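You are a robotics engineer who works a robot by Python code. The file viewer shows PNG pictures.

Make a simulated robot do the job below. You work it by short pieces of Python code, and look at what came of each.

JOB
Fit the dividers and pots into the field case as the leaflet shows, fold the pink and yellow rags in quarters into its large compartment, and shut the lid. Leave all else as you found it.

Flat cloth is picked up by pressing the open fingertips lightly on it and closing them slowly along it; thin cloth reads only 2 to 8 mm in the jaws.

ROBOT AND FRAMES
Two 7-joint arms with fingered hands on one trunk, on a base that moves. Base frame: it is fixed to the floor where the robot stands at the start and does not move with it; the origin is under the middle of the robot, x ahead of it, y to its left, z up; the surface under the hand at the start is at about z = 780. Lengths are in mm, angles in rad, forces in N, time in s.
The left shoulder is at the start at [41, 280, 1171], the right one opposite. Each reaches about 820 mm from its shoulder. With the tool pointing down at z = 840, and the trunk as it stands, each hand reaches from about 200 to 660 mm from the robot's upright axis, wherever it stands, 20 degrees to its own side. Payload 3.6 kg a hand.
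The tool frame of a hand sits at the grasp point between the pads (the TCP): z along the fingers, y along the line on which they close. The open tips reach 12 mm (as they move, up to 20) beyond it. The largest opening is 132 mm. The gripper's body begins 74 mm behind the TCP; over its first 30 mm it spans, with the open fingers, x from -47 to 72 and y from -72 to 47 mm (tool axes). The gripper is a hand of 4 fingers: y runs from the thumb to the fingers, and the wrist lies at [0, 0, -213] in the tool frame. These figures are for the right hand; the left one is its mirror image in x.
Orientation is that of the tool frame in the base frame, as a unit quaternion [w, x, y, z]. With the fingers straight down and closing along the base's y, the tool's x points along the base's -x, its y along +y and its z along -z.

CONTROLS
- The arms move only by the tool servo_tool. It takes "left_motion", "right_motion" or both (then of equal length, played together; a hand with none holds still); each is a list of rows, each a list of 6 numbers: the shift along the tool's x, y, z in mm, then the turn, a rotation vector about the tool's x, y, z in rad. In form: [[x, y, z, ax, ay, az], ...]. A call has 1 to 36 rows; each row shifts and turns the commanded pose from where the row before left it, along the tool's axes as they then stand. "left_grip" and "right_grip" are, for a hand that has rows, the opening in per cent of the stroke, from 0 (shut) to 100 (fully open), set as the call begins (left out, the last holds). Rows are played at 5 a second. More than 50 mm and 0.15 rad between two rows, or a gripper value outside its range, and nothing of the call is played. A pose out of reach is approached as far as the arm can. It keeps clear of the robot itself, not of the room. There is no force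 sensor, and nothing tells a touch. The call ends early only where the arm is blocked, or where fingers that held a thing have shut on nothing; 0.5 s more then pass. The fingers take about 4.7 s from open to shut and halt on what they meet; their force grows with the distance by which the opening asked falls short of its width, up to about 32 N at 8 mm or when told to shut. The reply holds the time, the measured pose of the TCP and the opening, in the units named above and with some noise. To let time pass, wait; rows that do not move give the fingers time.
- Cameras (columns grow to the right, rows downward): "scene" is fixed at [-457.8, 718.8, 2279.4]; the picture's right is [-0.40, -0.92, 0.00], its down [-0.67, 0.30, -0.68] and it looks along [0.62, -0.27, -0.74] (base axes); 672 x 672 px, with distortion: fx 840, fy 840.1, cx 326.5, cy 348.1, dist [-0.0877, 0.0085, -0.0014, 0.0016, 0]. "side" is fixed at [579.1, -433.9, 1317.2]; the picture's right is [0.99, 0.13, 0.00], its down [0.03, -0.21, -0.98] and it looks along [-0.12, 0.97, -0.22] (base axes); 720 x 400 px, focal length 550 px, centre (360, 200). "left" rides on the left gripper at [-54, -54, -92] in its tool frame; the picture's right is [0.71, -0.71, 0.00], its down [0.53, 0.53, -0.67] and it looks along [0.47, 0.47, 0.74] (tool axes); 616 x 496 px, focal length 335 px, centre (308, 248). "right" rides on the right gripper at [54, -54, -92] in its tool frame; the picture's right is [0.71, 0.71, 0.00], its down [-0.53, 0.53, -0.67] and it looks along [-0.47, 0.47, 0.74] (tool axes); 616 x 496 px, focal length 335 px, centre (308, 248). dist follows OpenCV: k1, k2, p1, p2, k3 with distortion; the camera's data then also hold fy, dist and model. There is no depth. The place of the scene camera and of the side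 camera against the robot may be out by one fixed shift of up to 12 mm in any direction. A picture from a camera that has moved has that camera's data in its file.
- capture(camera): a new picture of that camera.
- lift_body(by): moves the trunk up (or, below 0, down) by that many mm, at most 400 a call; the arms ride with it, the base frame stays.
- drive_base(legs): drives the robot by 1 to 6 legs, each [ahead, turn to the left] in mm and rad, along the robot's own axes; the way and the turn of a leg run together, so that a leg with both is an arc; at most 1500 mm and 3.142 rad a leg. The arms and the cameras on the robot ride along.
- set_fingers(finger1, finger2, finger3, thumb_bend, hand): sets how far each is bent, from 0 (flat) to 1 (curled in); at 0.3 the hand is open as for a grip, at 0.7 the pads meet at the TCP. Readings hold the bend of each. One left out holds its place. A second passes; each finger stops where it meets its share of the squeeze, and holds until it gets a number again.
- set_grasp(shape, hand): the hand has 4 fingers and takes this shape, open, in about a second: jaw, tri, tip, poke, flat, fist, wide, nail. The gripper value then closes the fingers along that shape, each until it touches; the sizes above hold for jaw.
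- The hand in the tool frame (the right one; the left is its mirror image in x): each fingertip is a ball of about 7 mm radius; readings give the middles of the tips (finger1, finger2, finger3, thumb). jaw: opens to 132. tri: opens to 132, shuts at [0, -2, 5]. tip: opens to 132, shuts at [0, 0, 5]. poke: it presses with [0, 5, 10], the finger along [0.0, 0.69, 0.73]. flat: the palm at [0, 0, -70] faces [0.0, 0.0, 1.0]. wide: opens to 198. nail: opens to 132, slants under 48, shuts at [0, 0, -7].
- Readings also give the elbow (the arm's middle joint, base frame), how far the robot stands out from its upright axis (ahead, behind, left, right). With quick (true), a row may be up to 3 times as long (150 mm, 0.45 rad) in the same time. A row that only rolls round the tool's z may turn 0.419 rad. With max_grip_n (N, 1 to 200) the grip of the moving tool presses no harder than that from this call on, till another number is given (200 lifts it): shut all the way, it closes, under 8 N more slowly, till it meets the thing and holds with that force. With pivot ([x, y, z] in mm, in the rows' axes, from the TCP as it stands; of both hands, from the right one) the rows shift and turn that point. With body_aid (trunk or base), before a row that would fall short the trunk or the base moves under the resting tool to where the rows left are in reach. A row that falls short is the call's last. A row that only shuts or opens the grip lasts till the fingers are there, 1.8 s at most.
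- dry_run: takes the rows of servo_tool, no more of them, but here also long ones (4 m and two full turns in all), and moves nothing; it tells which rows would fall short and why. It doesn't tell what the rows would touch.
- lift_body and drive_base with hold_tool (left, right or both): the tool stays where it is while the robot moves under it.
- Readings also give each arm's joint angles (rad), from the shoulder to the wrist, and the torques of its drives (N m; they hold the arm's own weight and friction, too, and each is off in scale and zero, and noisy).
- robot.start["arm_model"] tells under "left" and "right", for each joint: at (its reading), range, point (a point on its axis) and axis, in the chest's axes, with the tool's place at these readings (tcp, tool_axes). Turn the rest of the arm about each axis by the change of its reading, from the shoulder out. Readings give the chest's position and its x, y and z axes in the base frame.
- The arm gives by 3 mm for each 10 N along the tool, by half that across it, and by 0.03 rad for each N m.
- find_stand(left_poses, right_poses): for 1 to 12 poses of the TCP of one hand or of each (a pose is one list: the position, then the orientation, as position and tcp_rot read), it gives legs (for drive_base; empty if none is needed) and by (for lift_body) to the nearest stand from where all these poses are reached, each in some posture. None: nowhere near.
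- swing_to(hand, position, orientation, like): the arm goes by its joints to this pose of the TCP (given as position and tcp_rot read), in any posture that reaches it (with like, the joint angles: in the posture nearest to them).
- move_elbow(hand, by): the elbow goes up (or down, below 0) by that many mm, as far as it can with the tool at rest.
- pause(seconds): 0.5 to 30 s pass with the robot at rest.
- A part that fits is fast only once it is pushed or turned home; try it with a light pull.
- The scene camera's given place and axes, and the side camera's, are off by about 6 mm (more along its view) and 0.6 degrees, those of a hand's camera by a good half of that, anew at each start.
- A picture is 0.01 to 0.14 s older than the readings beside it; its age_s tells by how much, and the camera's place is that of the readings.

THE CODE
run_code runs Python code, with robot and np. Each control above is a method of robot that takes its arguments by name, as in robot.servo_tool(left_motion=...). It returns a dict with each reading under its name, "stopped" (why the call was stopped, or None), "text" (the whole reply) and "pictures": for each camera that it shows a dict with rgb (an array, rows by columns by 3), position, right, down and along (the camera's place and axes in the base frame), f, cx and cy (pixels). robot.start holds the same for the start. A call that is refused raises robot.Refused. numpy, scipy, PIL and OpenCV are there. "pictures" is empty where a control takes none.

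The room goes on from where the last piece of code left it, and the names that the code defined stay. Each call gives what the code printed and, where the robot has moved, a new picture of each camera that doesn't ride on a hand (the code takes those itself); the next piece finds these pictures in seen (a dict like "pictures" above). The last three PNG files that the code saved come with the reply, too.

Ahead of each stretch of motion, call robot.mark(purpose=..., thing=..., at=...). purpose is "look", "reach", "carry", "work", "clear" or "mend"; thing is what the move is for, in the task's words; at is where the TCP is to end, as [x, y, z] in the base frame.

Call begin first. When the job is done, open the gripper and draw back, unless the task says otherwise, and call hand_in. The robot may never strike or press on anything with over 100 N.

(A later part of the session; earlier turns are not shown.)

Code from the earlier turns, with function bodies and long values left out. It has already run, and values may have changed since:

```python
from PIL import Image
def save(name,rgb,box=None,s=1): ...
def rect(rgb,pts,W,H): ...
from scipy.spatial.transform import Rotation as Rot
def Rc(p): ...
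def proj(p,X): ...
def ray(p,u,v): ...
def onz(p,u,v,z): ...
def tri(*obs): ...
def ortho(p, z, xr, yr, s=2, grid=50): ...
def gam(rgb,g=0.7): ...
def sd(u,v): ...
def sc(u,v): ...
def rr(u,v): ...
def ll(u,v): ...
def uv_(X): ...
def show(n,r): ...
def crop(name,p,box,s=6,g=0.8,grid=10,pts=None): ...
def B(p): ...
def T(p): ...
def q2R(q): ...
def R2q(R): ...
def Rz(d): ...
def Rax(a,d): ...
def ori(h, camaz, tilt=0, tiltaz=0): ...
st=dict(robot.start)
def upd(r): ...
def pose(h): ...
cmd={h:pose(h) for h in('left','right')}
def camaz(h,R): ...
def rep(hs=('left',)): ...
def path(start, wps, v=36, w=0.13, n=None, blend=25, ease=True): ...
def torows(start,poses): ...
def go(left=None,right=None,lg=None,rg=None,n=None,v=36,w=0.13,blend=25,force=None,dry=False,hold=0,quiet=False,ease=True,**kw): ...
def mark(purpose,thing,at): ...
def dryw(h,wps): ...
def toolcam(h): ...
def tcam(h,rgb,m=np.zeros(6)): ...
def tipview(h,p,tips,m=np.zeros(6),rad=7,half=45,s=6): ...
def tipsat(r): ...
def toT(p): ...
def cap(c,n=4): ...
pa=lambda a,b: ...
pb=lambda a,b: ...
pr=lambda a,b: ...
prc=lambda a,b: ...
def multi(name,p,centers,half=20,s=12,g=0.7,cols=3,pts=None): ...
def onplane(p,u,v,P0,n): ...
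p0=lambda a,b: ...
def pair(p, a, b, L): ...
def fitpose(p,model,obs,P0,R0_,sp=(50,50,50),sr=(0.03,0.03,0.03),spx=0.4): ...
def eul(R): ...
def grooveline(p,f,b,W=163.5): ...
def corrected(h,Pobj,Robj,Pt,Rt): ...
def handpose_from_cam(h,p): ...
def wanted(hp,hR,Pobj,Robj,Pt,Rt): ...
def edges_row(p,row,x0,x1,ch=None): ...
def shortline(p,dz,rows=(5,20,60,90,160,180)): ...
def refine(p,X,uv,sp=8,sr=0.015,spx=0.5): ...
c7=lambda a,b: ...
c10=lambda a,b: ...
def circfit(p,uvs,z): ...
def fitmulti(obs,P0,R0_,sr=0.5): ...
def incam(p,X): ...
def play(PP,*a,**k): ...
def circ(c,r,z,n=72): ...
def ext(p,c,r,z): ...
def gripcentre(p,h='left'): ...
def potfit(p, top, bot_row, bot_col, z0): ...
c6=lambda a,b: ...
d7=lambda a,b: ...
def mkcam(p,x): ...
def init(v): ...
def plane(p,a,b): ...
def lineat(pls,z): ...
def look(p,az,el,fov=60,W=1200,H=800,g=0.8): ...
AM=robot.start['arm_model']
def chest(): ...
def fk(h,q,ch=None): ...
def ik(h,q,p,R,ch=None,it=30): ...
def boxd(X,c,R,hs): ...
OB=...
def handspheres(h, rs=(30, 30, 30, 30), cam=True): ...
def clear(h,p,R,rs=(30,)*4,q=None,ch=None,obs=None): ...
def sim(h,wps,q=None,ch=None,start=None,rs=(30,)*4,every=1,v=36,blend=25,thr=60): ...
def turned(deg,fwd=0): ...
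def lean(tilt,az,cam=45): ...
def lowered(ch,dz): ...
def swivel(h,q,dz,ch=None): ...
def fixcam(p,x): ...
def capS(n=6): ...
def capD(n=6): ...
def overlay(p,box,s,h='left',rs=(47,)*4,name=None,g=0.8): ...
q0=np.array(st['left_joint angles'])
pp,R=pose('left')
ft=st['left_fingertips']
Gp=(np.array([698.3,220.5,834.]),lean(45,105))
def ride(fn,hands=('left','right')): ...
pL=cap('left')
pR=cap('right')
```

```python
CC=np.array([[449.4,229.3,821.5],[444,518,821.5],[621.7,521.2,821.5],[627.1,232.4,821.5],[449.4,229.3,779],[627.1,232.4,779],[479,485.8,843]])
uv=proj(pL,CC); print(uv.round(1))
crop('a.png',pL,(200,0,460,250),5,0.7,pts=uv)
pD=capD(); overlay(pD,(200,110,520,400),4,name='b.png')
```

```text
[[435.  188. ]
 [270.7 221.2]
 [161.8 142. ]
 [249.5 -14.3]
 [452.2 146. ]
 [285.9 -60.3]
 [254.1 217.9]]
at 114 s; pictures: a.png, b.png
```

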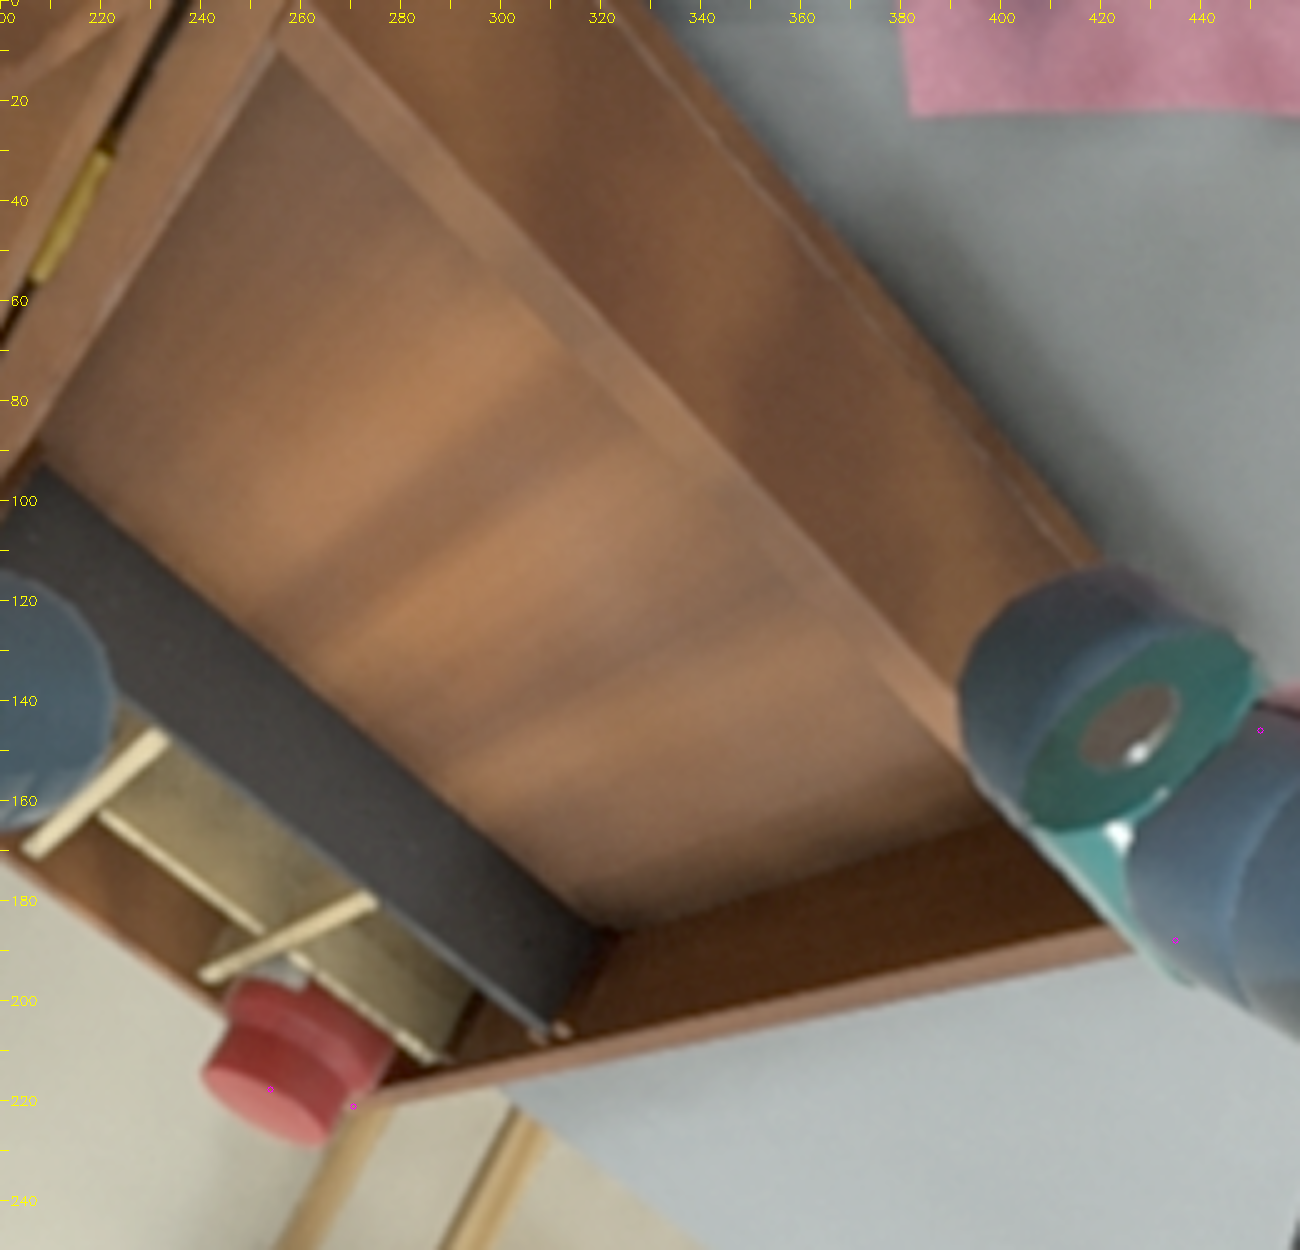

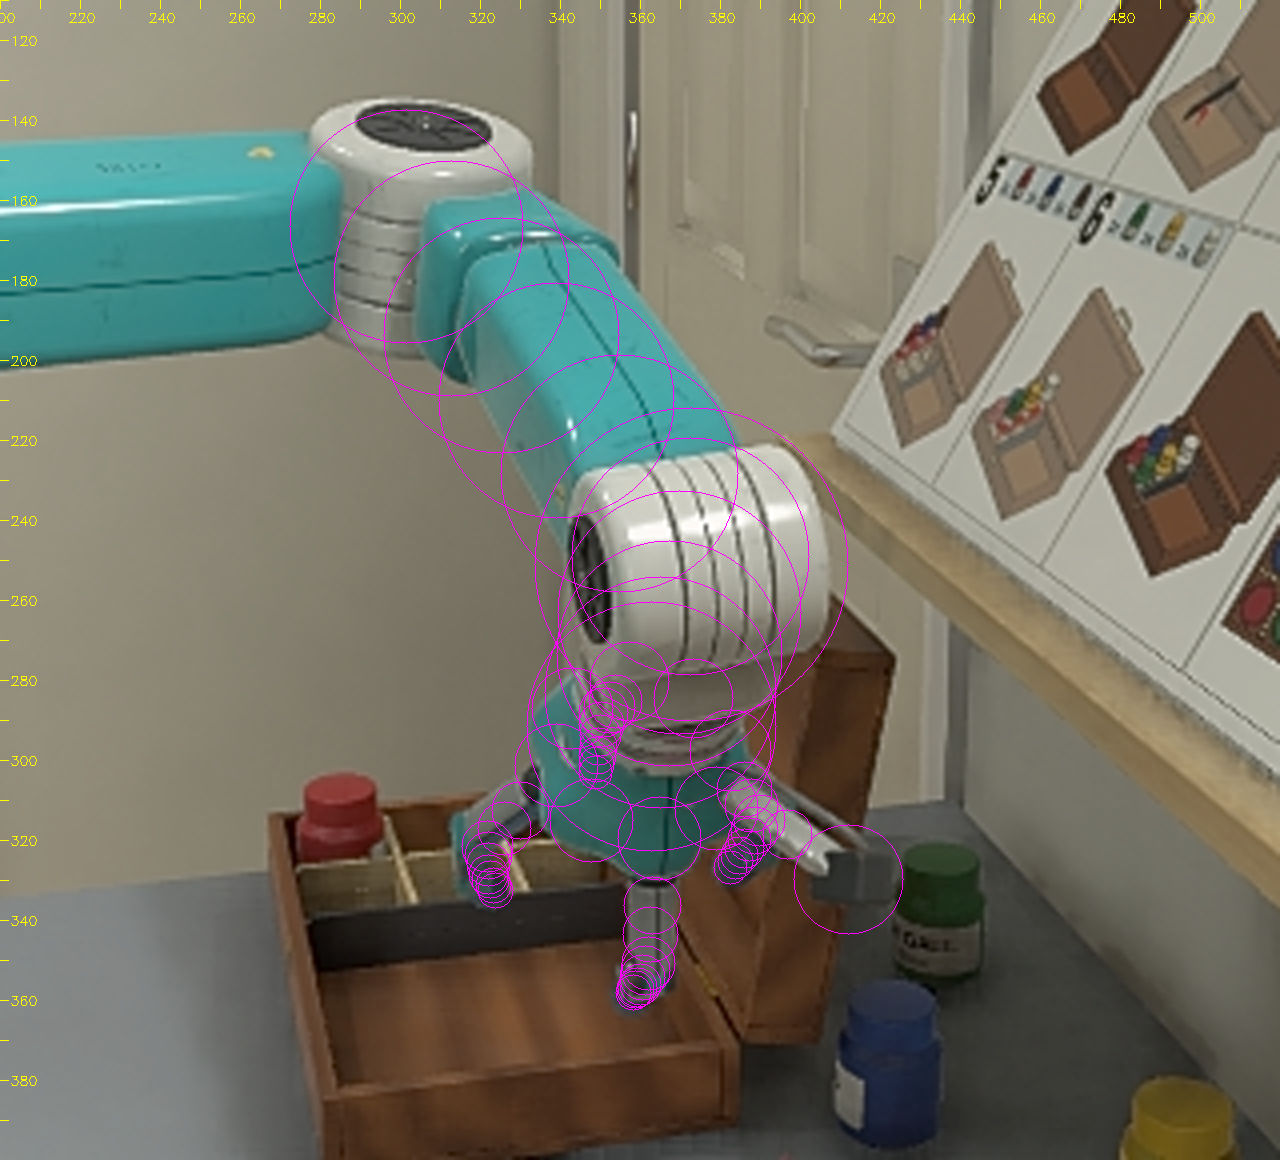

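```python
go(left=[((680,110,885),lean(51,57))],lg=41)
print(st['left_bend'],st['left_fingertips'])
q=np.array(st['left_joint angles'])
for dz in (-40,-55,-70):
    q2=swivel('left',q,dz); print('--',dz,fk('left',q2)[2][3].round(),q2.round(2))
    sim('left',[((706,165,850),lean(47,90)),Gp],q2,rs=(32,30,32,56),every=2,thr=25)
pL=cap('left'); save('l.png',gam(pL['rgb'],0.8),None,2)
```

```text
left T [679.5 110.1 885.6] az -64.8 z [0.423, 0.654, -0.627] w 55.1 err [-0.5  0.1  0.6] 0.005 j [1.4, 0.97, -1.81, 1.5, -2.04, 1.7, -0.6] elb [ 519.1  203.7 1178. ]
t 115.9 stopped None
[0.54, 0.54, 0.54, 0.53] [[-33.6, -0.4, 4.8], [-0.2, 33.8, 4.9], [32.5, 0.0, 5.8], [0.2, -33.9, 3.9]]
-- -40 [ 516.  226. 1138.] [ 1.2  1.  -1.5  1.5 -2.2  1.9 -0.7]
0 [683. 116. 881.] elb [ 516.  223. 1133.] q [1.2, 0.97, -1.49, 1.44, -2.2, 1.84, -0.69] e0.000 {}
2 [694. 139. 867.] elb [ 514.  214. 1120.] q [1.17, 0.92, -1.45, 1.21, -2.11, 1.84, -0.66] e0.000 {'shelf': (11, 'hand40')}
4 [704. 162. 852.] elb [ 510.  198. 1105.] q [1.14, 0.86, -1.41, 0.92, -2.04, 1.83, -0.67] e0.000 {'shelf': (0, 'fore54'), 'table': (22, 'hand27'), 'leaflet': (23, 'fore54')}
6 [700. 208. 838.] elb [ 508.  210. 1095.] q [1.09, 0.87, -1.36, 0.76, -1.97, 1.82, -0.63] e0.000 {'lid': (13, 'hand15'), 'shelf': (-1, 'fore55'), 'table': (8, 'hand27'), 'leaflet': (21, 'fore54')}
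7 [698. 220. 834.] elb [ 507.  214. 1093.] q [1.07, 0.88, -1.35, 0.72, -1.95, 1.82, -0.62] e0.000 {'lid': (7, 'hand15'), 'shelf': (-1, 'fore55'), 'table': (5, 'hand27'), 'leaflet': (22, 'fore55')}
-- -55 [ 514.  231. 1123.] [ 1.1  1.  -1.4  1.5 -2.3  1.9 -0.7]
0 [683. 116. 881.] elb [ 513.  229. 1119.] q [1.14, 0.96, -1.39, 1.44, -2.27, 1.89, -0.73] e0.000 {}
2 [694. 139. 867.] elb [ 511.  218. 1107.] q [1.11, 0.92, -1.34, 1.21, -2.19, 1.89, -0.69] e0.000 {'shelf': (11, 'hand40')}
4 [704. 162. 852.] elb [ 508.  201. 1095.] q [1.1, 0.85, -1.3, 0.92, -2.13, 1.87, -0.69] e0.000 {'shelf': (4, 'fore54'), 'table': (22, 'hand27')}
6 [700. 208. 838.] elb [ 506.  212. 1087.] q [1.05, 0.86, -1.25, 0.76, -2.06, 1.86, -0.65] e0.000 {'lid': (13, 'hand15'), 'shelf': (3, 'fore55'), 'table': (8, 'hand27'), 'leaflet': (24, 'fore54')}
7 [698. 220. 834.] elb [ 505.  216. 1085.] q [1.04, 0.87, -1.23, 0.72, -2.05, 1.85, -0.64] e0.000 {'lid': (7, 'hand15'), 'shelf': (2, 'fore55'), 'table': (5, 'hand27')}
-- -70 [ 510.  236. 1108.] [ 1.1  1.  -1.3  1.5 -2.4  1.9 -0.8]
0 [683. 116. 881.] elb [ 510.  233. 1104.] q [1.07, 0.95, -1.28, 1.44, -2.35, 1.94, -0.77] e0.000 {}
2 [694. 139. 867.] elb [ 507.  221. 1094.] q [1.05, 0.9, -1.23, 1.21, -2.28, 1.93, -0.73] e0.000 {'shelf': (11, 'hand40')}
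4 [704. 162. 852.] elb [ 505.  203. 1085.] q [1.05, 0.83, -1.19, 0.92, -2.23, 1.91, -0.72] e0.000 {'shelf': (7, 'fore54'), 'table': (22, 'hand27')}
6 [700. 208. 838.] elb [ 503.  213. 1078.] q [1.01, 0.85, -1.13, 0.76, -2.17, 1.89, -0.67] e0.000 {'lid': (13, 'hand15'), 'shelf': (6, 'fore55'), 'table': (8, 'hand27')}
7 [698. 220. 834.] elb [ 502.  217. 1077.] q [1.0, 0.86, -1.11, 0.72, -2.15, 1.89, -0.66] e0.000 {'lid': (7, 'hand15'), 'shelf': (6, 'fore55'), 'table': (5, 'hand27')}
at 116 s; pictures: scene, side, l.png
```

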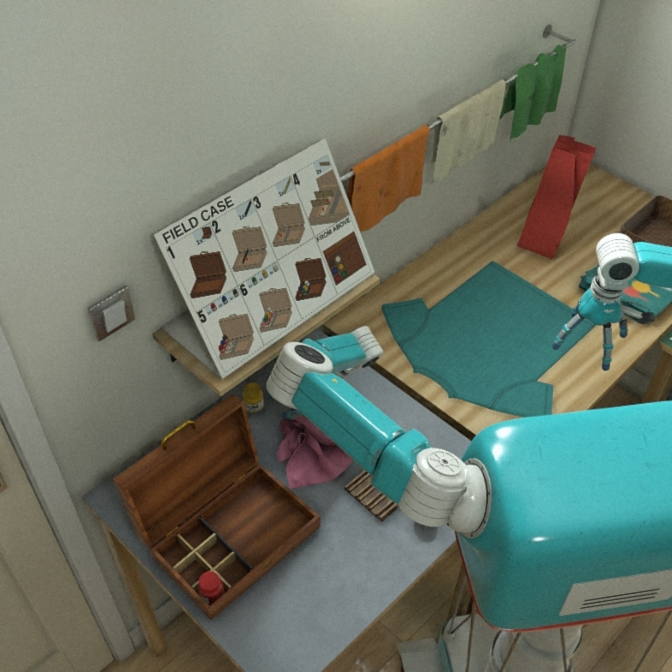

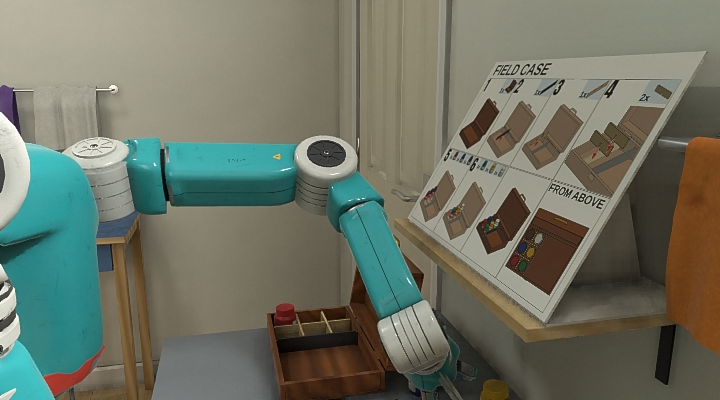

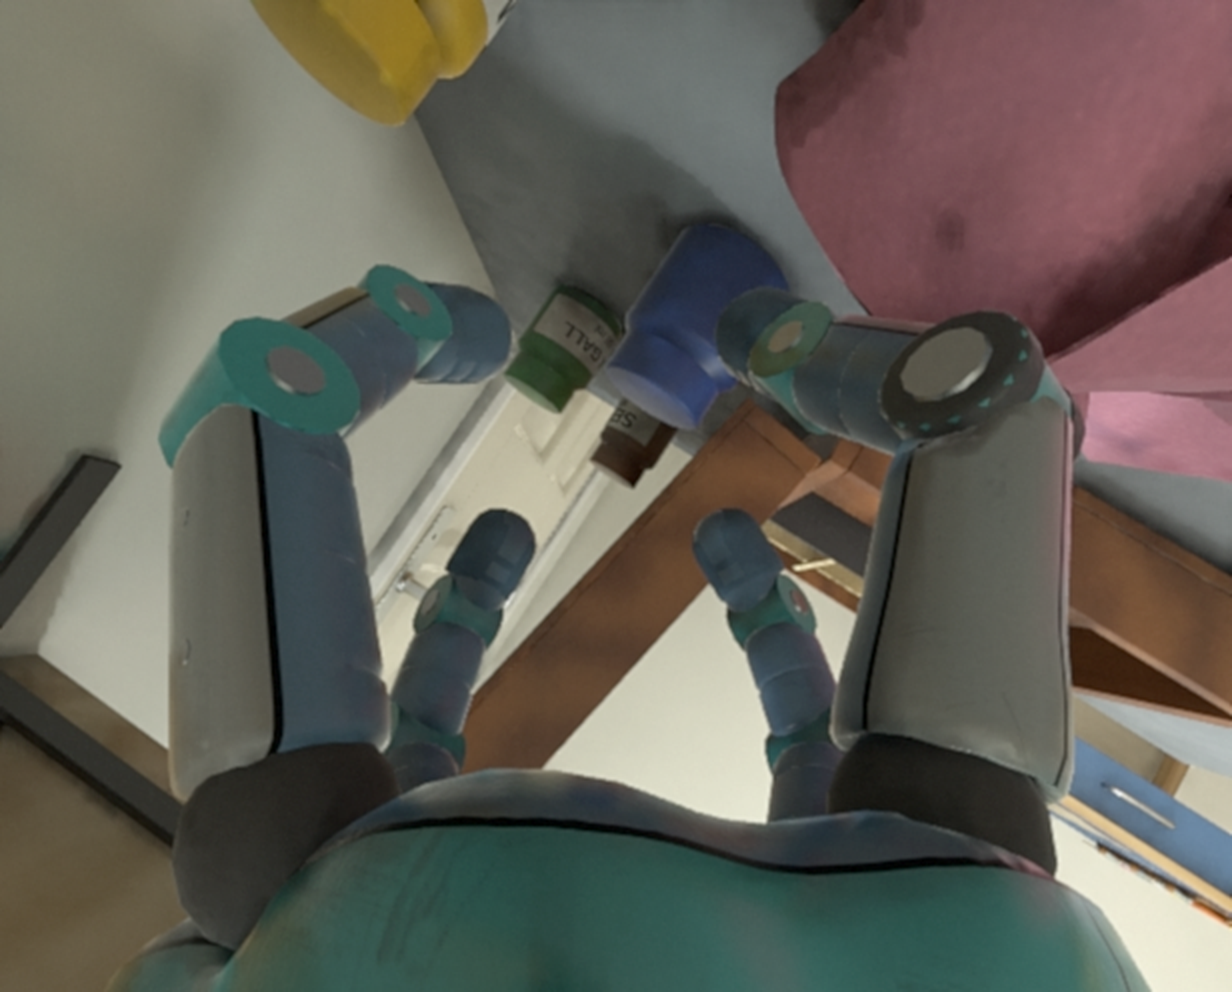

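```python
pts=proj(pL,np.array([[696.6,226.5,835.5],[767.8,356.5,835.5],[782.4,119.7,835.5],[696.6,226.5,779],[767.8,356.5,779]]))
print(pts.round(1), pL['position'])
crop('a.png',pL,(240,100,420,260),7,0.6,pts=np.vstack([proj(pL,circ((696.6,226.5),19,835.5,24)),proj(pL,circ((767.8,356.5),19,835.5,24)),proj(pL,circ((696.6,226.5),23,779,24)),proj(pL,circ((767.8,356.5),23,779,24))]))
pL1=pL
im,pv=look(pL,100,-8,60,1300,900,0.6); Image.fromarray(im).save('b.png')
```

```text
[[329.7 191.9]
 [270.3 191.7]
 [173.8  10.8]
 [371.5 129.8]
 [298.2 151.4]] [668.8  -8.3 901.3]
at 116 s; pictures: a.png, b.png
```

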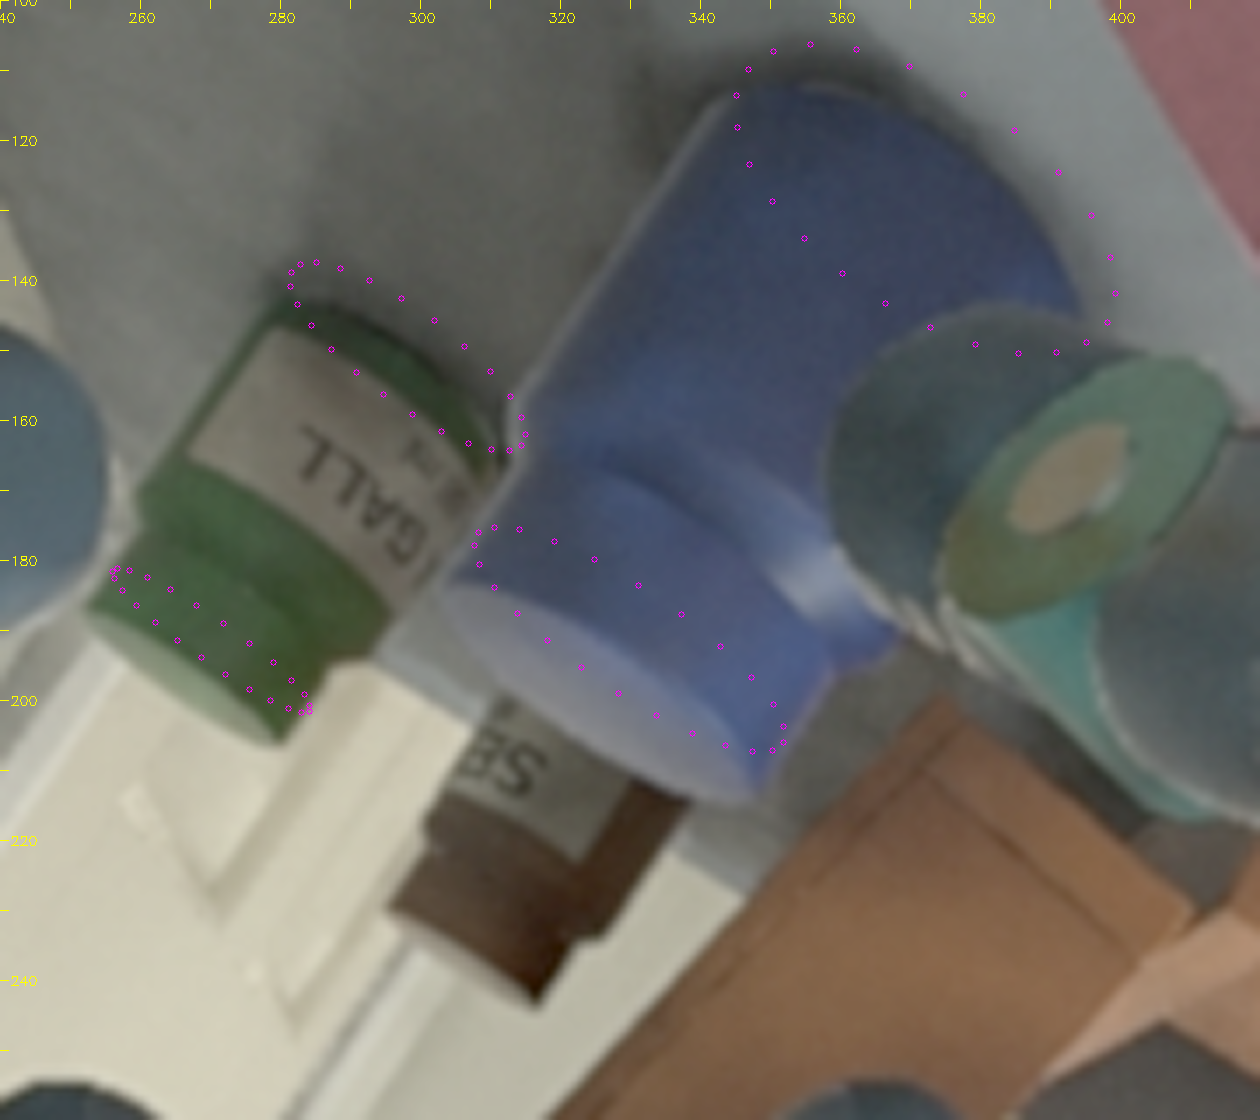

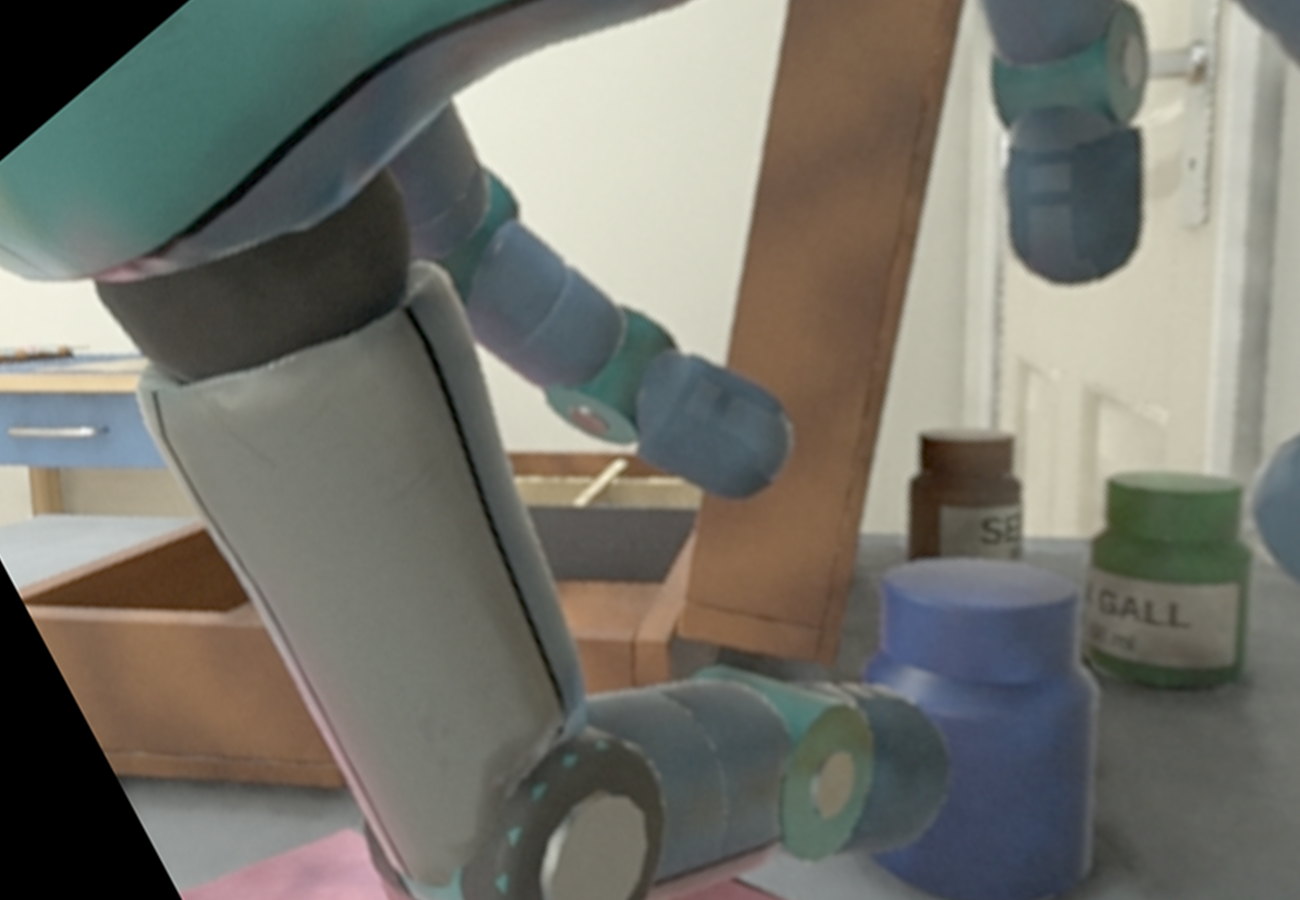

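```python
def capfrom(p,a,b,D=38.2):
    da,db=ray(p,*a),ray(p,*b); m=(da+db)/np.linalg.norm(da+db); ang=np.arccos(da@db)/2
    return p['position']+m*(D/2/np.sin(ang))
for n,a,b in (('brown',(295.2,229.8),(317,244.2)),('blue',(302.2,185),(348,212.5)),('green',(252.3,187.5),(280.3,206))):
    print(n,capfrom(pL1,a,b))
pD=capD(); pS=capS()
X=np.array([[706,475,835.5],[706,475,779]])
print(proj(pD,X),proj(pS,X))
```

```text
brown [717.9 476.4 841.3]
blue [696.5 226.1 841.6]
green [771.6 369.4 840.7]
[[389.7 304.4]
 [389.4 328.2]] [[143.5 505.4]
 [147.9 520. ]]
at 116 s; pictures: none, as the robot has not moved
```

```python
I3=np.eye(3)
OB['ypot']=(np.array([782.4,119.7,807.3]),I3,np.array([21,21,28.3]))
OB['gpot']=(np.array([768,357,807.3]),I3,np.array([21,21,28.3]))
OB['bracket']=(np.array([775,250,1058]),I3,np.array([80,12,8]))
r=dryw('left',[((706,165,850),lean(47,90,135)),(Gp[0],lean(45,105,135))]); print({k:v for k,v in r.items() if k!='text' and k!='pictures'})
q=np.array(st['left_joint angles']); q2=swivel('left',q,-100); print(fk('left',q2)[2][3].round(),q2.round(2))
sim('left',[((700,150,855),lean(48,85,135)),(Gp[0],lean(45,105,135))],q2,rs=(32,32,56,32),every=1,thr=30)
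```

```text
every row is in reach
left fingertips at the last pose, as now bent (base frame): [[564.0, 469.0, 856.0], [550.0, 430.0, 831.0], [591.0, 430.0, 808.0], [606.0, 469.0, 832.0]]
{'stopped': None, 'every row is in reach': '', 'left fingertips at the last pose, as now bent (base frame)': [[564.0, 469.0, 856.0], [550.0, 430.0, 831.0], [591.0, 430.0, 808.0], [606.0, 469.0, 832.0]]}
[ 504.  240. 1085.] [ 1.   0.9 -1.1  1.5 -2.5  2.  -0.9]
0 [681. 111. 884.] elb [ 503.  238. 1082.] q [0.98, 0.92, -1.13, 1.47, -2.49, 2.0, -0.81] e0.000 {}
1 [682. 114. 882.] elb [ 504.  233. 1082.] q [0.99, 0.91, -1.15, 1.44, -2.48, 2.01, -0.69] e0.000 {}
2 [683. 117. 880.] elb [ 504.  229. 1084.] q [1.0, 0.9, -1.17, 1.4, -2.46, 2.01, -0.56] e0.000 {}
3 [685. 119. 878.] elb [ 505.  224. 1084.] q [1.02, 0.89, -1.19, 1.36, -2.45, 2.01, -0.44] e0.000 {}
4 [686. 122. 876.] elb [ 505.  220. 1084.] q [1.03, 0.88, -1.21, 1.33, -2.43, 2.01, -0.33] e0.000 {}
5 [687. 125. 874.] elb [ 505.  216. 1084.] q [1.03, 0.87, -1.21, 1.29, -2.42, 2.01, -0.21] e0.000 {}
6 [689. 127. 872.] elb [ 504.  213. 1083.] q [1.04, 0.86, -1.21, 1.25, -2.41, 2.01, -0.1] e0.000 {'shelf': (28, 'hand40')}
7 [690. 130. 870.] elb [ 504.  209. 1081.] q [1.04, 0.85, -1.21, 1.2, -2.4, 2.01, 0.01] e0.000 {'shelf': (27, 'hand40')}
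8 [691. 132. 868.] elb [ 503.  207. 1080.] q [1.03, 0.83, -1.19, 1.17, -2.39, 2.01, 0.11] e0.000 {'shelf': (25, 'hand40')}
9 [693. 135. 866.] elb [ 503.  204. 1077.] q [1.03, 0.82, -1.17, 1.13, -2.39, 2.01, 0.21] e0.000 {'shelf': (24, 'hand40')}
10 [694. 138. 864.] elb [ 502.  203. 1075.] q [1.02, 0.81, -1.15, 1.09, -2.39, 2.01, 0.31] e0.000 {'shelf': (23, 'hand40')}
11 [695. 140. 862.] elb [ 501.  201. 1073.] q [1.02, 0.81, -1.12, 1.06, -2.4, 2.01, 0.41] e0.000 {'shelf': (23, 'hand40')}
12 [696. 143. 860.] elb [ 500.  201. 1071.] q [1.01, 0.8, -1.09, 1.03, -2.41, 2.0, 0.51] e0.000 {'shelf': (22, 'hand40'), 'table': (29, 'hand18')}
13 [698. 146. 858.] elb [ 499.  201. 1069.] q [1.0, 0.79, -1.06, 1.0, -2.41, 2.0, 0.62] e0.000 {'shelf': (19, 'fore53'), 'table': (27, 'hand18'), 'ypot': (29, 'hand28')}
14 [699. 148. 856.] elb [ 499.  201. 1067.] q [0.99, 0.79, -1.03, 0.98, -2.42, 1.99, 0.72] e0.000 {'shelf': (17, 'fore53'), 'table': (25, 'hand18'), 'ypot': (27, 'hand28')}
15 [700. 159. 852.] elb [ 498.  205. 1065.] q [0.98, 0.8, -0.99, 0.95, -2.41, 1.99, 0.8] e0.000 {'shelf': (16, 'fore53'), 'table': (22, 'hand18'), 'ypot': (27, 'hand31')}
16 [699. 183. 845.] elb [ 498.  211. 1064.] q [0.96, 0.81, -0.96, 0.87, -2.38, 1.98, 0.83] e0.000 {'lid': (26, 'hand0'), 'shelf': (13, 'fore54'), 'table': (15, 'hand18')}
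17 [699. 208. 838.] elb [ 497.  216. 1063.] q [0.94, 0.82, -0.92, 0.77, -2.35, 1.96, 0.86] e0.000 {'lid': (12, 'hand5'), 'shelf': (13, 'fore54'), 'table': (8, 'hand18')}
18 [698. 220. 834.] elb [ 497.  217. 1062.] q [0.94, 0.82, -0.91, 0.72, -2.34, 1.94, 0.86] e0.000 {'lid': (7, 'hand6'), 'shelf': (12, 'fore55'), 'table': (5, 'hand18')}
at 116 s; pictures: scene, side
```

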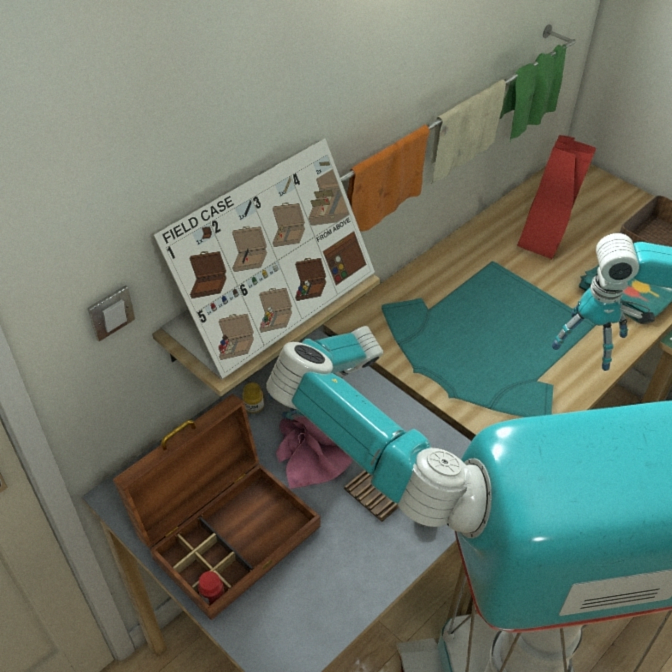

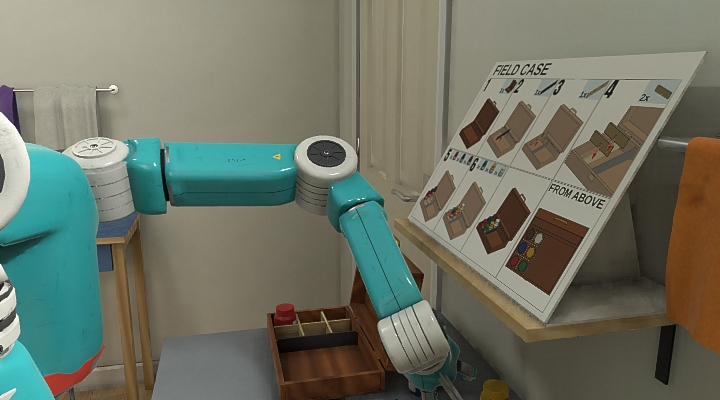

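```python
W1=(np.array([690,150,862.]),lean(52,72,135))
qq=sim('left',[W1],rs=(33,)*4,every=4,thr=40)
q3=swivel('left',qq,60); print(fk('left',q3)[2][3].round(),{k:x for k,x in clear('left',*W1,(33,)*4,q3).items() if x[0]<40})
go(left=[W1],w=0.145)
q=np.array(st['left_joint angles']); q2=swivel('left',q,-120); print(fk('left',q2)[2][3].round(),q2.round(2))
sim('left',[((703,185,842),lean(47,98,135)),(Gp[0],lean(45,105,135))],q2,rs=(32,32,56,32),every=1,thr=30)
```

```text
0 [680. 111. 884.] elb [ 519.  203. 1174.] q [1.39, 0.96, -1.81, 1.49, -2.04, 1.7, -0.55] e0.000 {'shelf': (38, 'hand40')}
4 [683. 123. 878.] elb [ 518.  203. 1159.] q [1.34, 0.95, -1.76, 1.42, -2.06, 1.75, -0.09] e0.000 {'shelf': (38, 'hand40')}
8 [686. 134. 871.] elb [ 517.  205. 1144.] q [1.28, 0.93, -1.69, 1.34, -2.07, 1.79, 0.35] e0.000 {'shelf': (34, 'hand40')}
12 [689. 146. 864.] elb [ 516.  211. 1133.] q [1.23, 0.93, -1.62, 1.28, -2.08, 1.81, 0.78] e0.000 {'shelf': (29, 'hand40')}
14 [690. 150. 862.] elb [ 515.  214. 1129.] q [1.21, 0.94, -1.59, 1.26, -2.08, 1.81, 0.95] e0.000 {'shelf': (26, 'fore53'), 'ypot': (38, 'hand27')}
[ 516.  164. 1189.] {'shelf': (19, 'fore53'), 'ypot': (38, 'hand27')}
left T [690.3 151.2 863. ] az 13.8 z [0.244, 0.753, -0.612] w 55.3 err [0.3 1.2 1. ] 0.009 j [1.21, 0.94, -1.58, 1.27, -2.08, 1.82, 0.95] elb [ 514.9  215.9 1130.9]
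t 119.2 stopped None
[ 500.  233. 1073.] [ 1.   0.9 -1.1  1.3 -2.4  2.   0.8]
0 [692. 155. 859.] elb [ 500.  229. 1071.] q [0.96, 0.88, -1.09, 1.2, -2.43, 2.0, 0.79] e0.000 {'shelf': (25, 'hand40'), 'table': (27, 'hand18')}
1 [695. 164. 854.] elb [ 499.  221. 1068.] q [0.96, 0.85, -1.06, 1.08, -2.4, 1.99, 0.82] e0.000 {'shelf': (24, 'fore53'), 'table': (22, 'hand18')}
2 [698. 173. 849.] elb [ 499.  212. 1067.] q [0.98, 0.82, -1.04, 0.95, -2.37, 1.98, 0.83] e0.000 {'shelf': (18, 'fore54'), 'table': (18, 'hand18'), 'ypot': (28, 'hand32')}
3 [701. 183. 844.] elb [ 499.  200. 1067.] q [0.99, 0.79, -1.01, 0.8, -2.35, 1.96, 0.83] e0.000 {'lid': (28, 'hand0'), 'shelf': (13, 'fore54'), 'table': (13, 'hand18'), 'ypot': (29, 'hand33')}
4 [700. 205. 838.] elb [ 499.  207. 1066.] q [0.98, 0.8, -0.97, 0.72, -2.32, 1.94, 0.86] e0.000 {'lid': (15, 'hand4'), 'shelf': (12, 'fore54'), 'table': (8, 'hand18')}
5 [698. 220. 834.] elb [ 498.  217. 1065.] q [0.95, 0.83, -0.95, 0.72, -2.3, 1.93, 0.87] e0.000 {'lid': (7, 'hand6'), 'shelf': (11, 'fore55'), 'table': (5, 'hand18')}
at 119 s; pictures: scene, side
```

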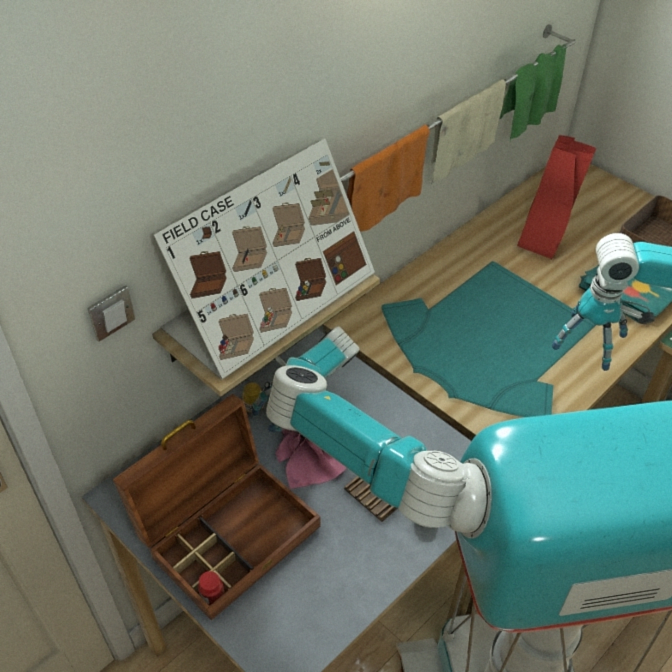

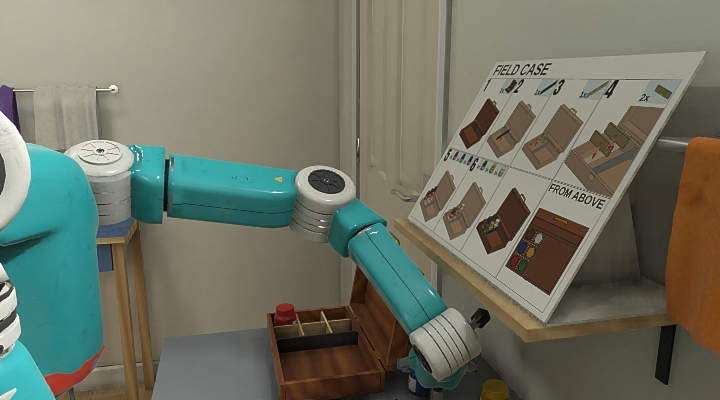

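```python
pL=cap('left',6); pL2=pL; print(pL['position'])
pts=np.vstack([proj(pL,circ((696.6,226.5),19,835.5,24)),proj(pL,circ((696.6,226.5),23,779,24)),proj(pL,np.array([[665,232,817],[630,232,823],[627.1,232.4,821.5],[627.1,232.4,779]]))])
crop('a.png',pL,(0,0,616,496),2,0.6,grid=20,pts=pts)
pD=capD(); overlay(pD,(280,140,560,400),4,rs=(33,)*4,name='b.png')
```

```text
[730.2  96.6 962.6]
at 119 s; pictures: a.png, b.png
```

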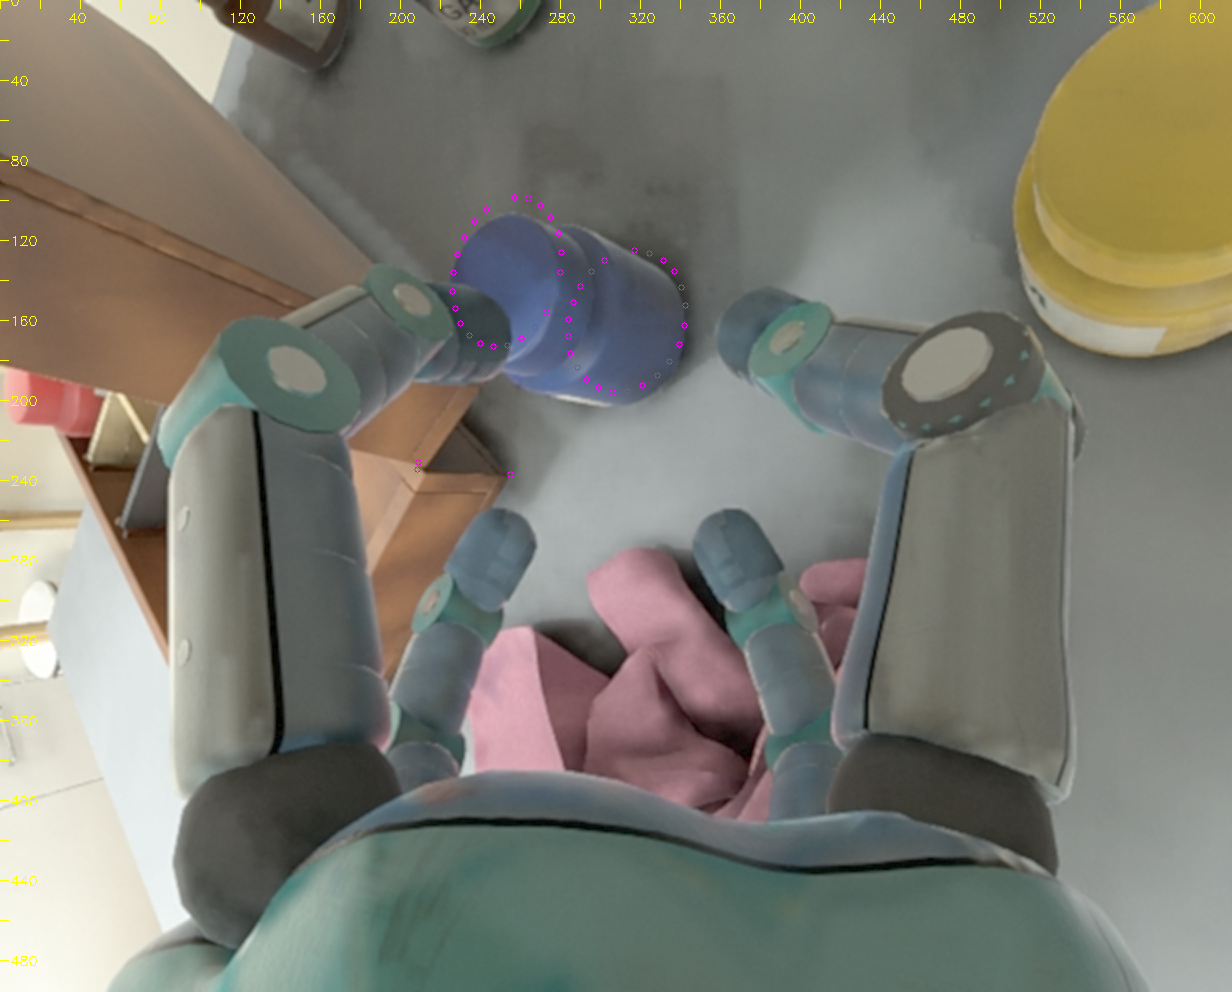

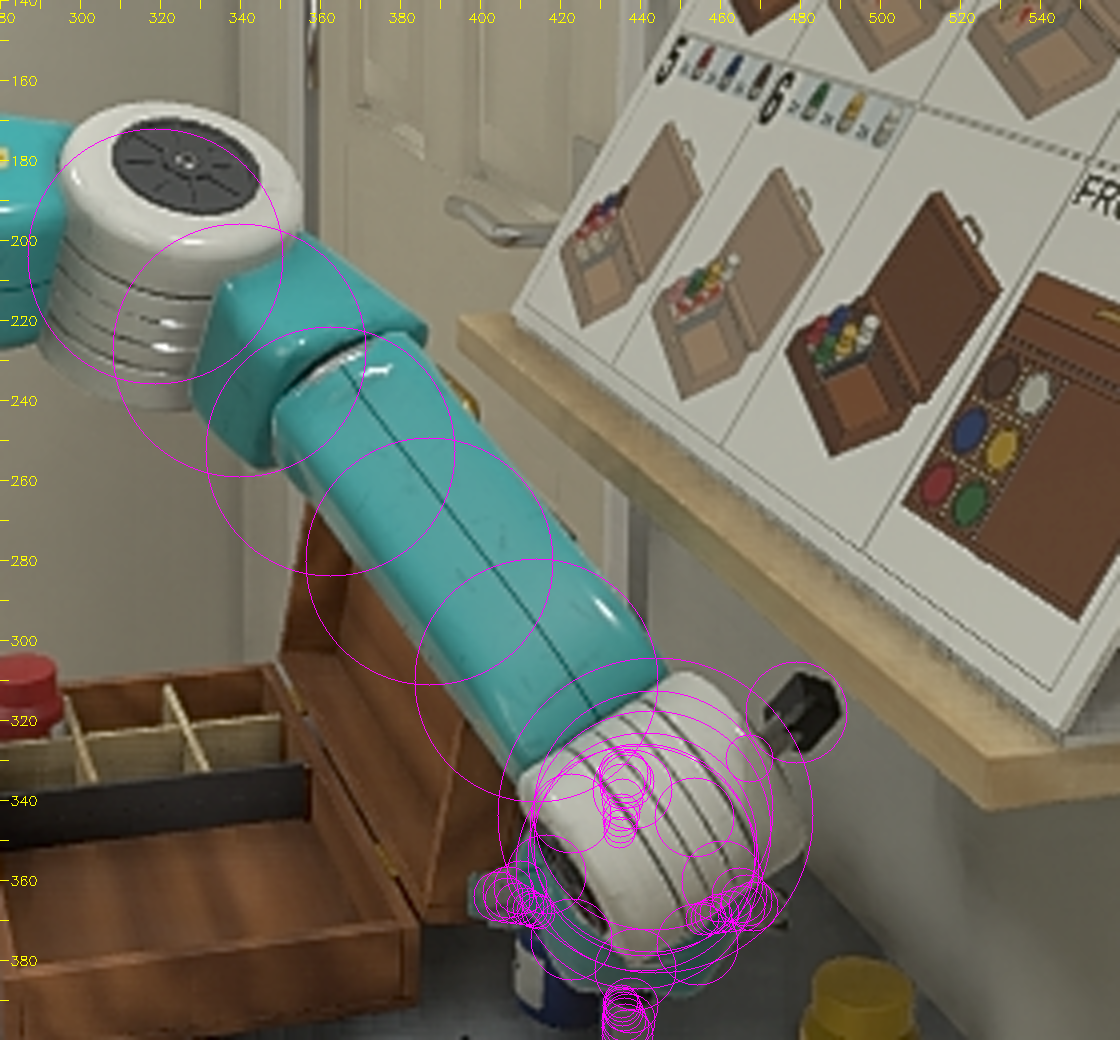

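```python
def fixL(p,pitch=0.0185,yaw=-0.002):
    q=dict(p); M=Rc(p)
    Rr=Rot.from_rotvec(np.array(p['right'])*pitch+np.array(p['down'])*yaw).as_matrix()
    q['right'],q['down'],q['along']=(M@Rr.T); return q
def capL(n=5): return fixL(cap('left',n))
a=fixL(pL1); b=fixL(pL2)
print(proj(pL1,np.array([[696.6,226.5,835.5]])),proj(a,np.array([[696.6,226.5,835.5]])))
for n,x,y in (('brown',(295.2,229.8),(317,244.2)),('blue',(302.2,185),(348,212.5)),('green',(252.3,187.5),(280.3,206))): print(n,capfrom(a,x,y))
# fingertips check
pp,R=pose('left'); tips=pp+np.array(st['left_fingertips'])@R.T
pts=np.vstack([proj(b,circ((696.6,226.5),19,835.5,24)),proj(b,circ((696.6,226.5),23,779,24)),proj(b,np.array([[665,232,817],[630,232,823],[627.1,232.4,821.5],[627.1,232.4,779]])),proj(b,tips)])
crop('a.png',b,(170,80,410,320),5,0.6,pts=pts)
pts=np.vstack([proj(b,circ((768,357),23,779,24)),proj(b,circ((716,468),23,779,24)),proj(b,circ((782.4,119.7),19,835.5,24))])
crop('b.png',b,(80,0,320,80),5,0.6,pts=pts); crop('c.png',b,(480,0,616,200),5,0.6,pts=pts)
```

```text
[[329.7 191.9]] [[330.3 198.3]]
brown [723.7 474.9 834.4]
blue [699.3 224.9 838.3]
green [776.  367.3 835.3]
at 119 s; pictures: a.png, b.png, c.png
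```

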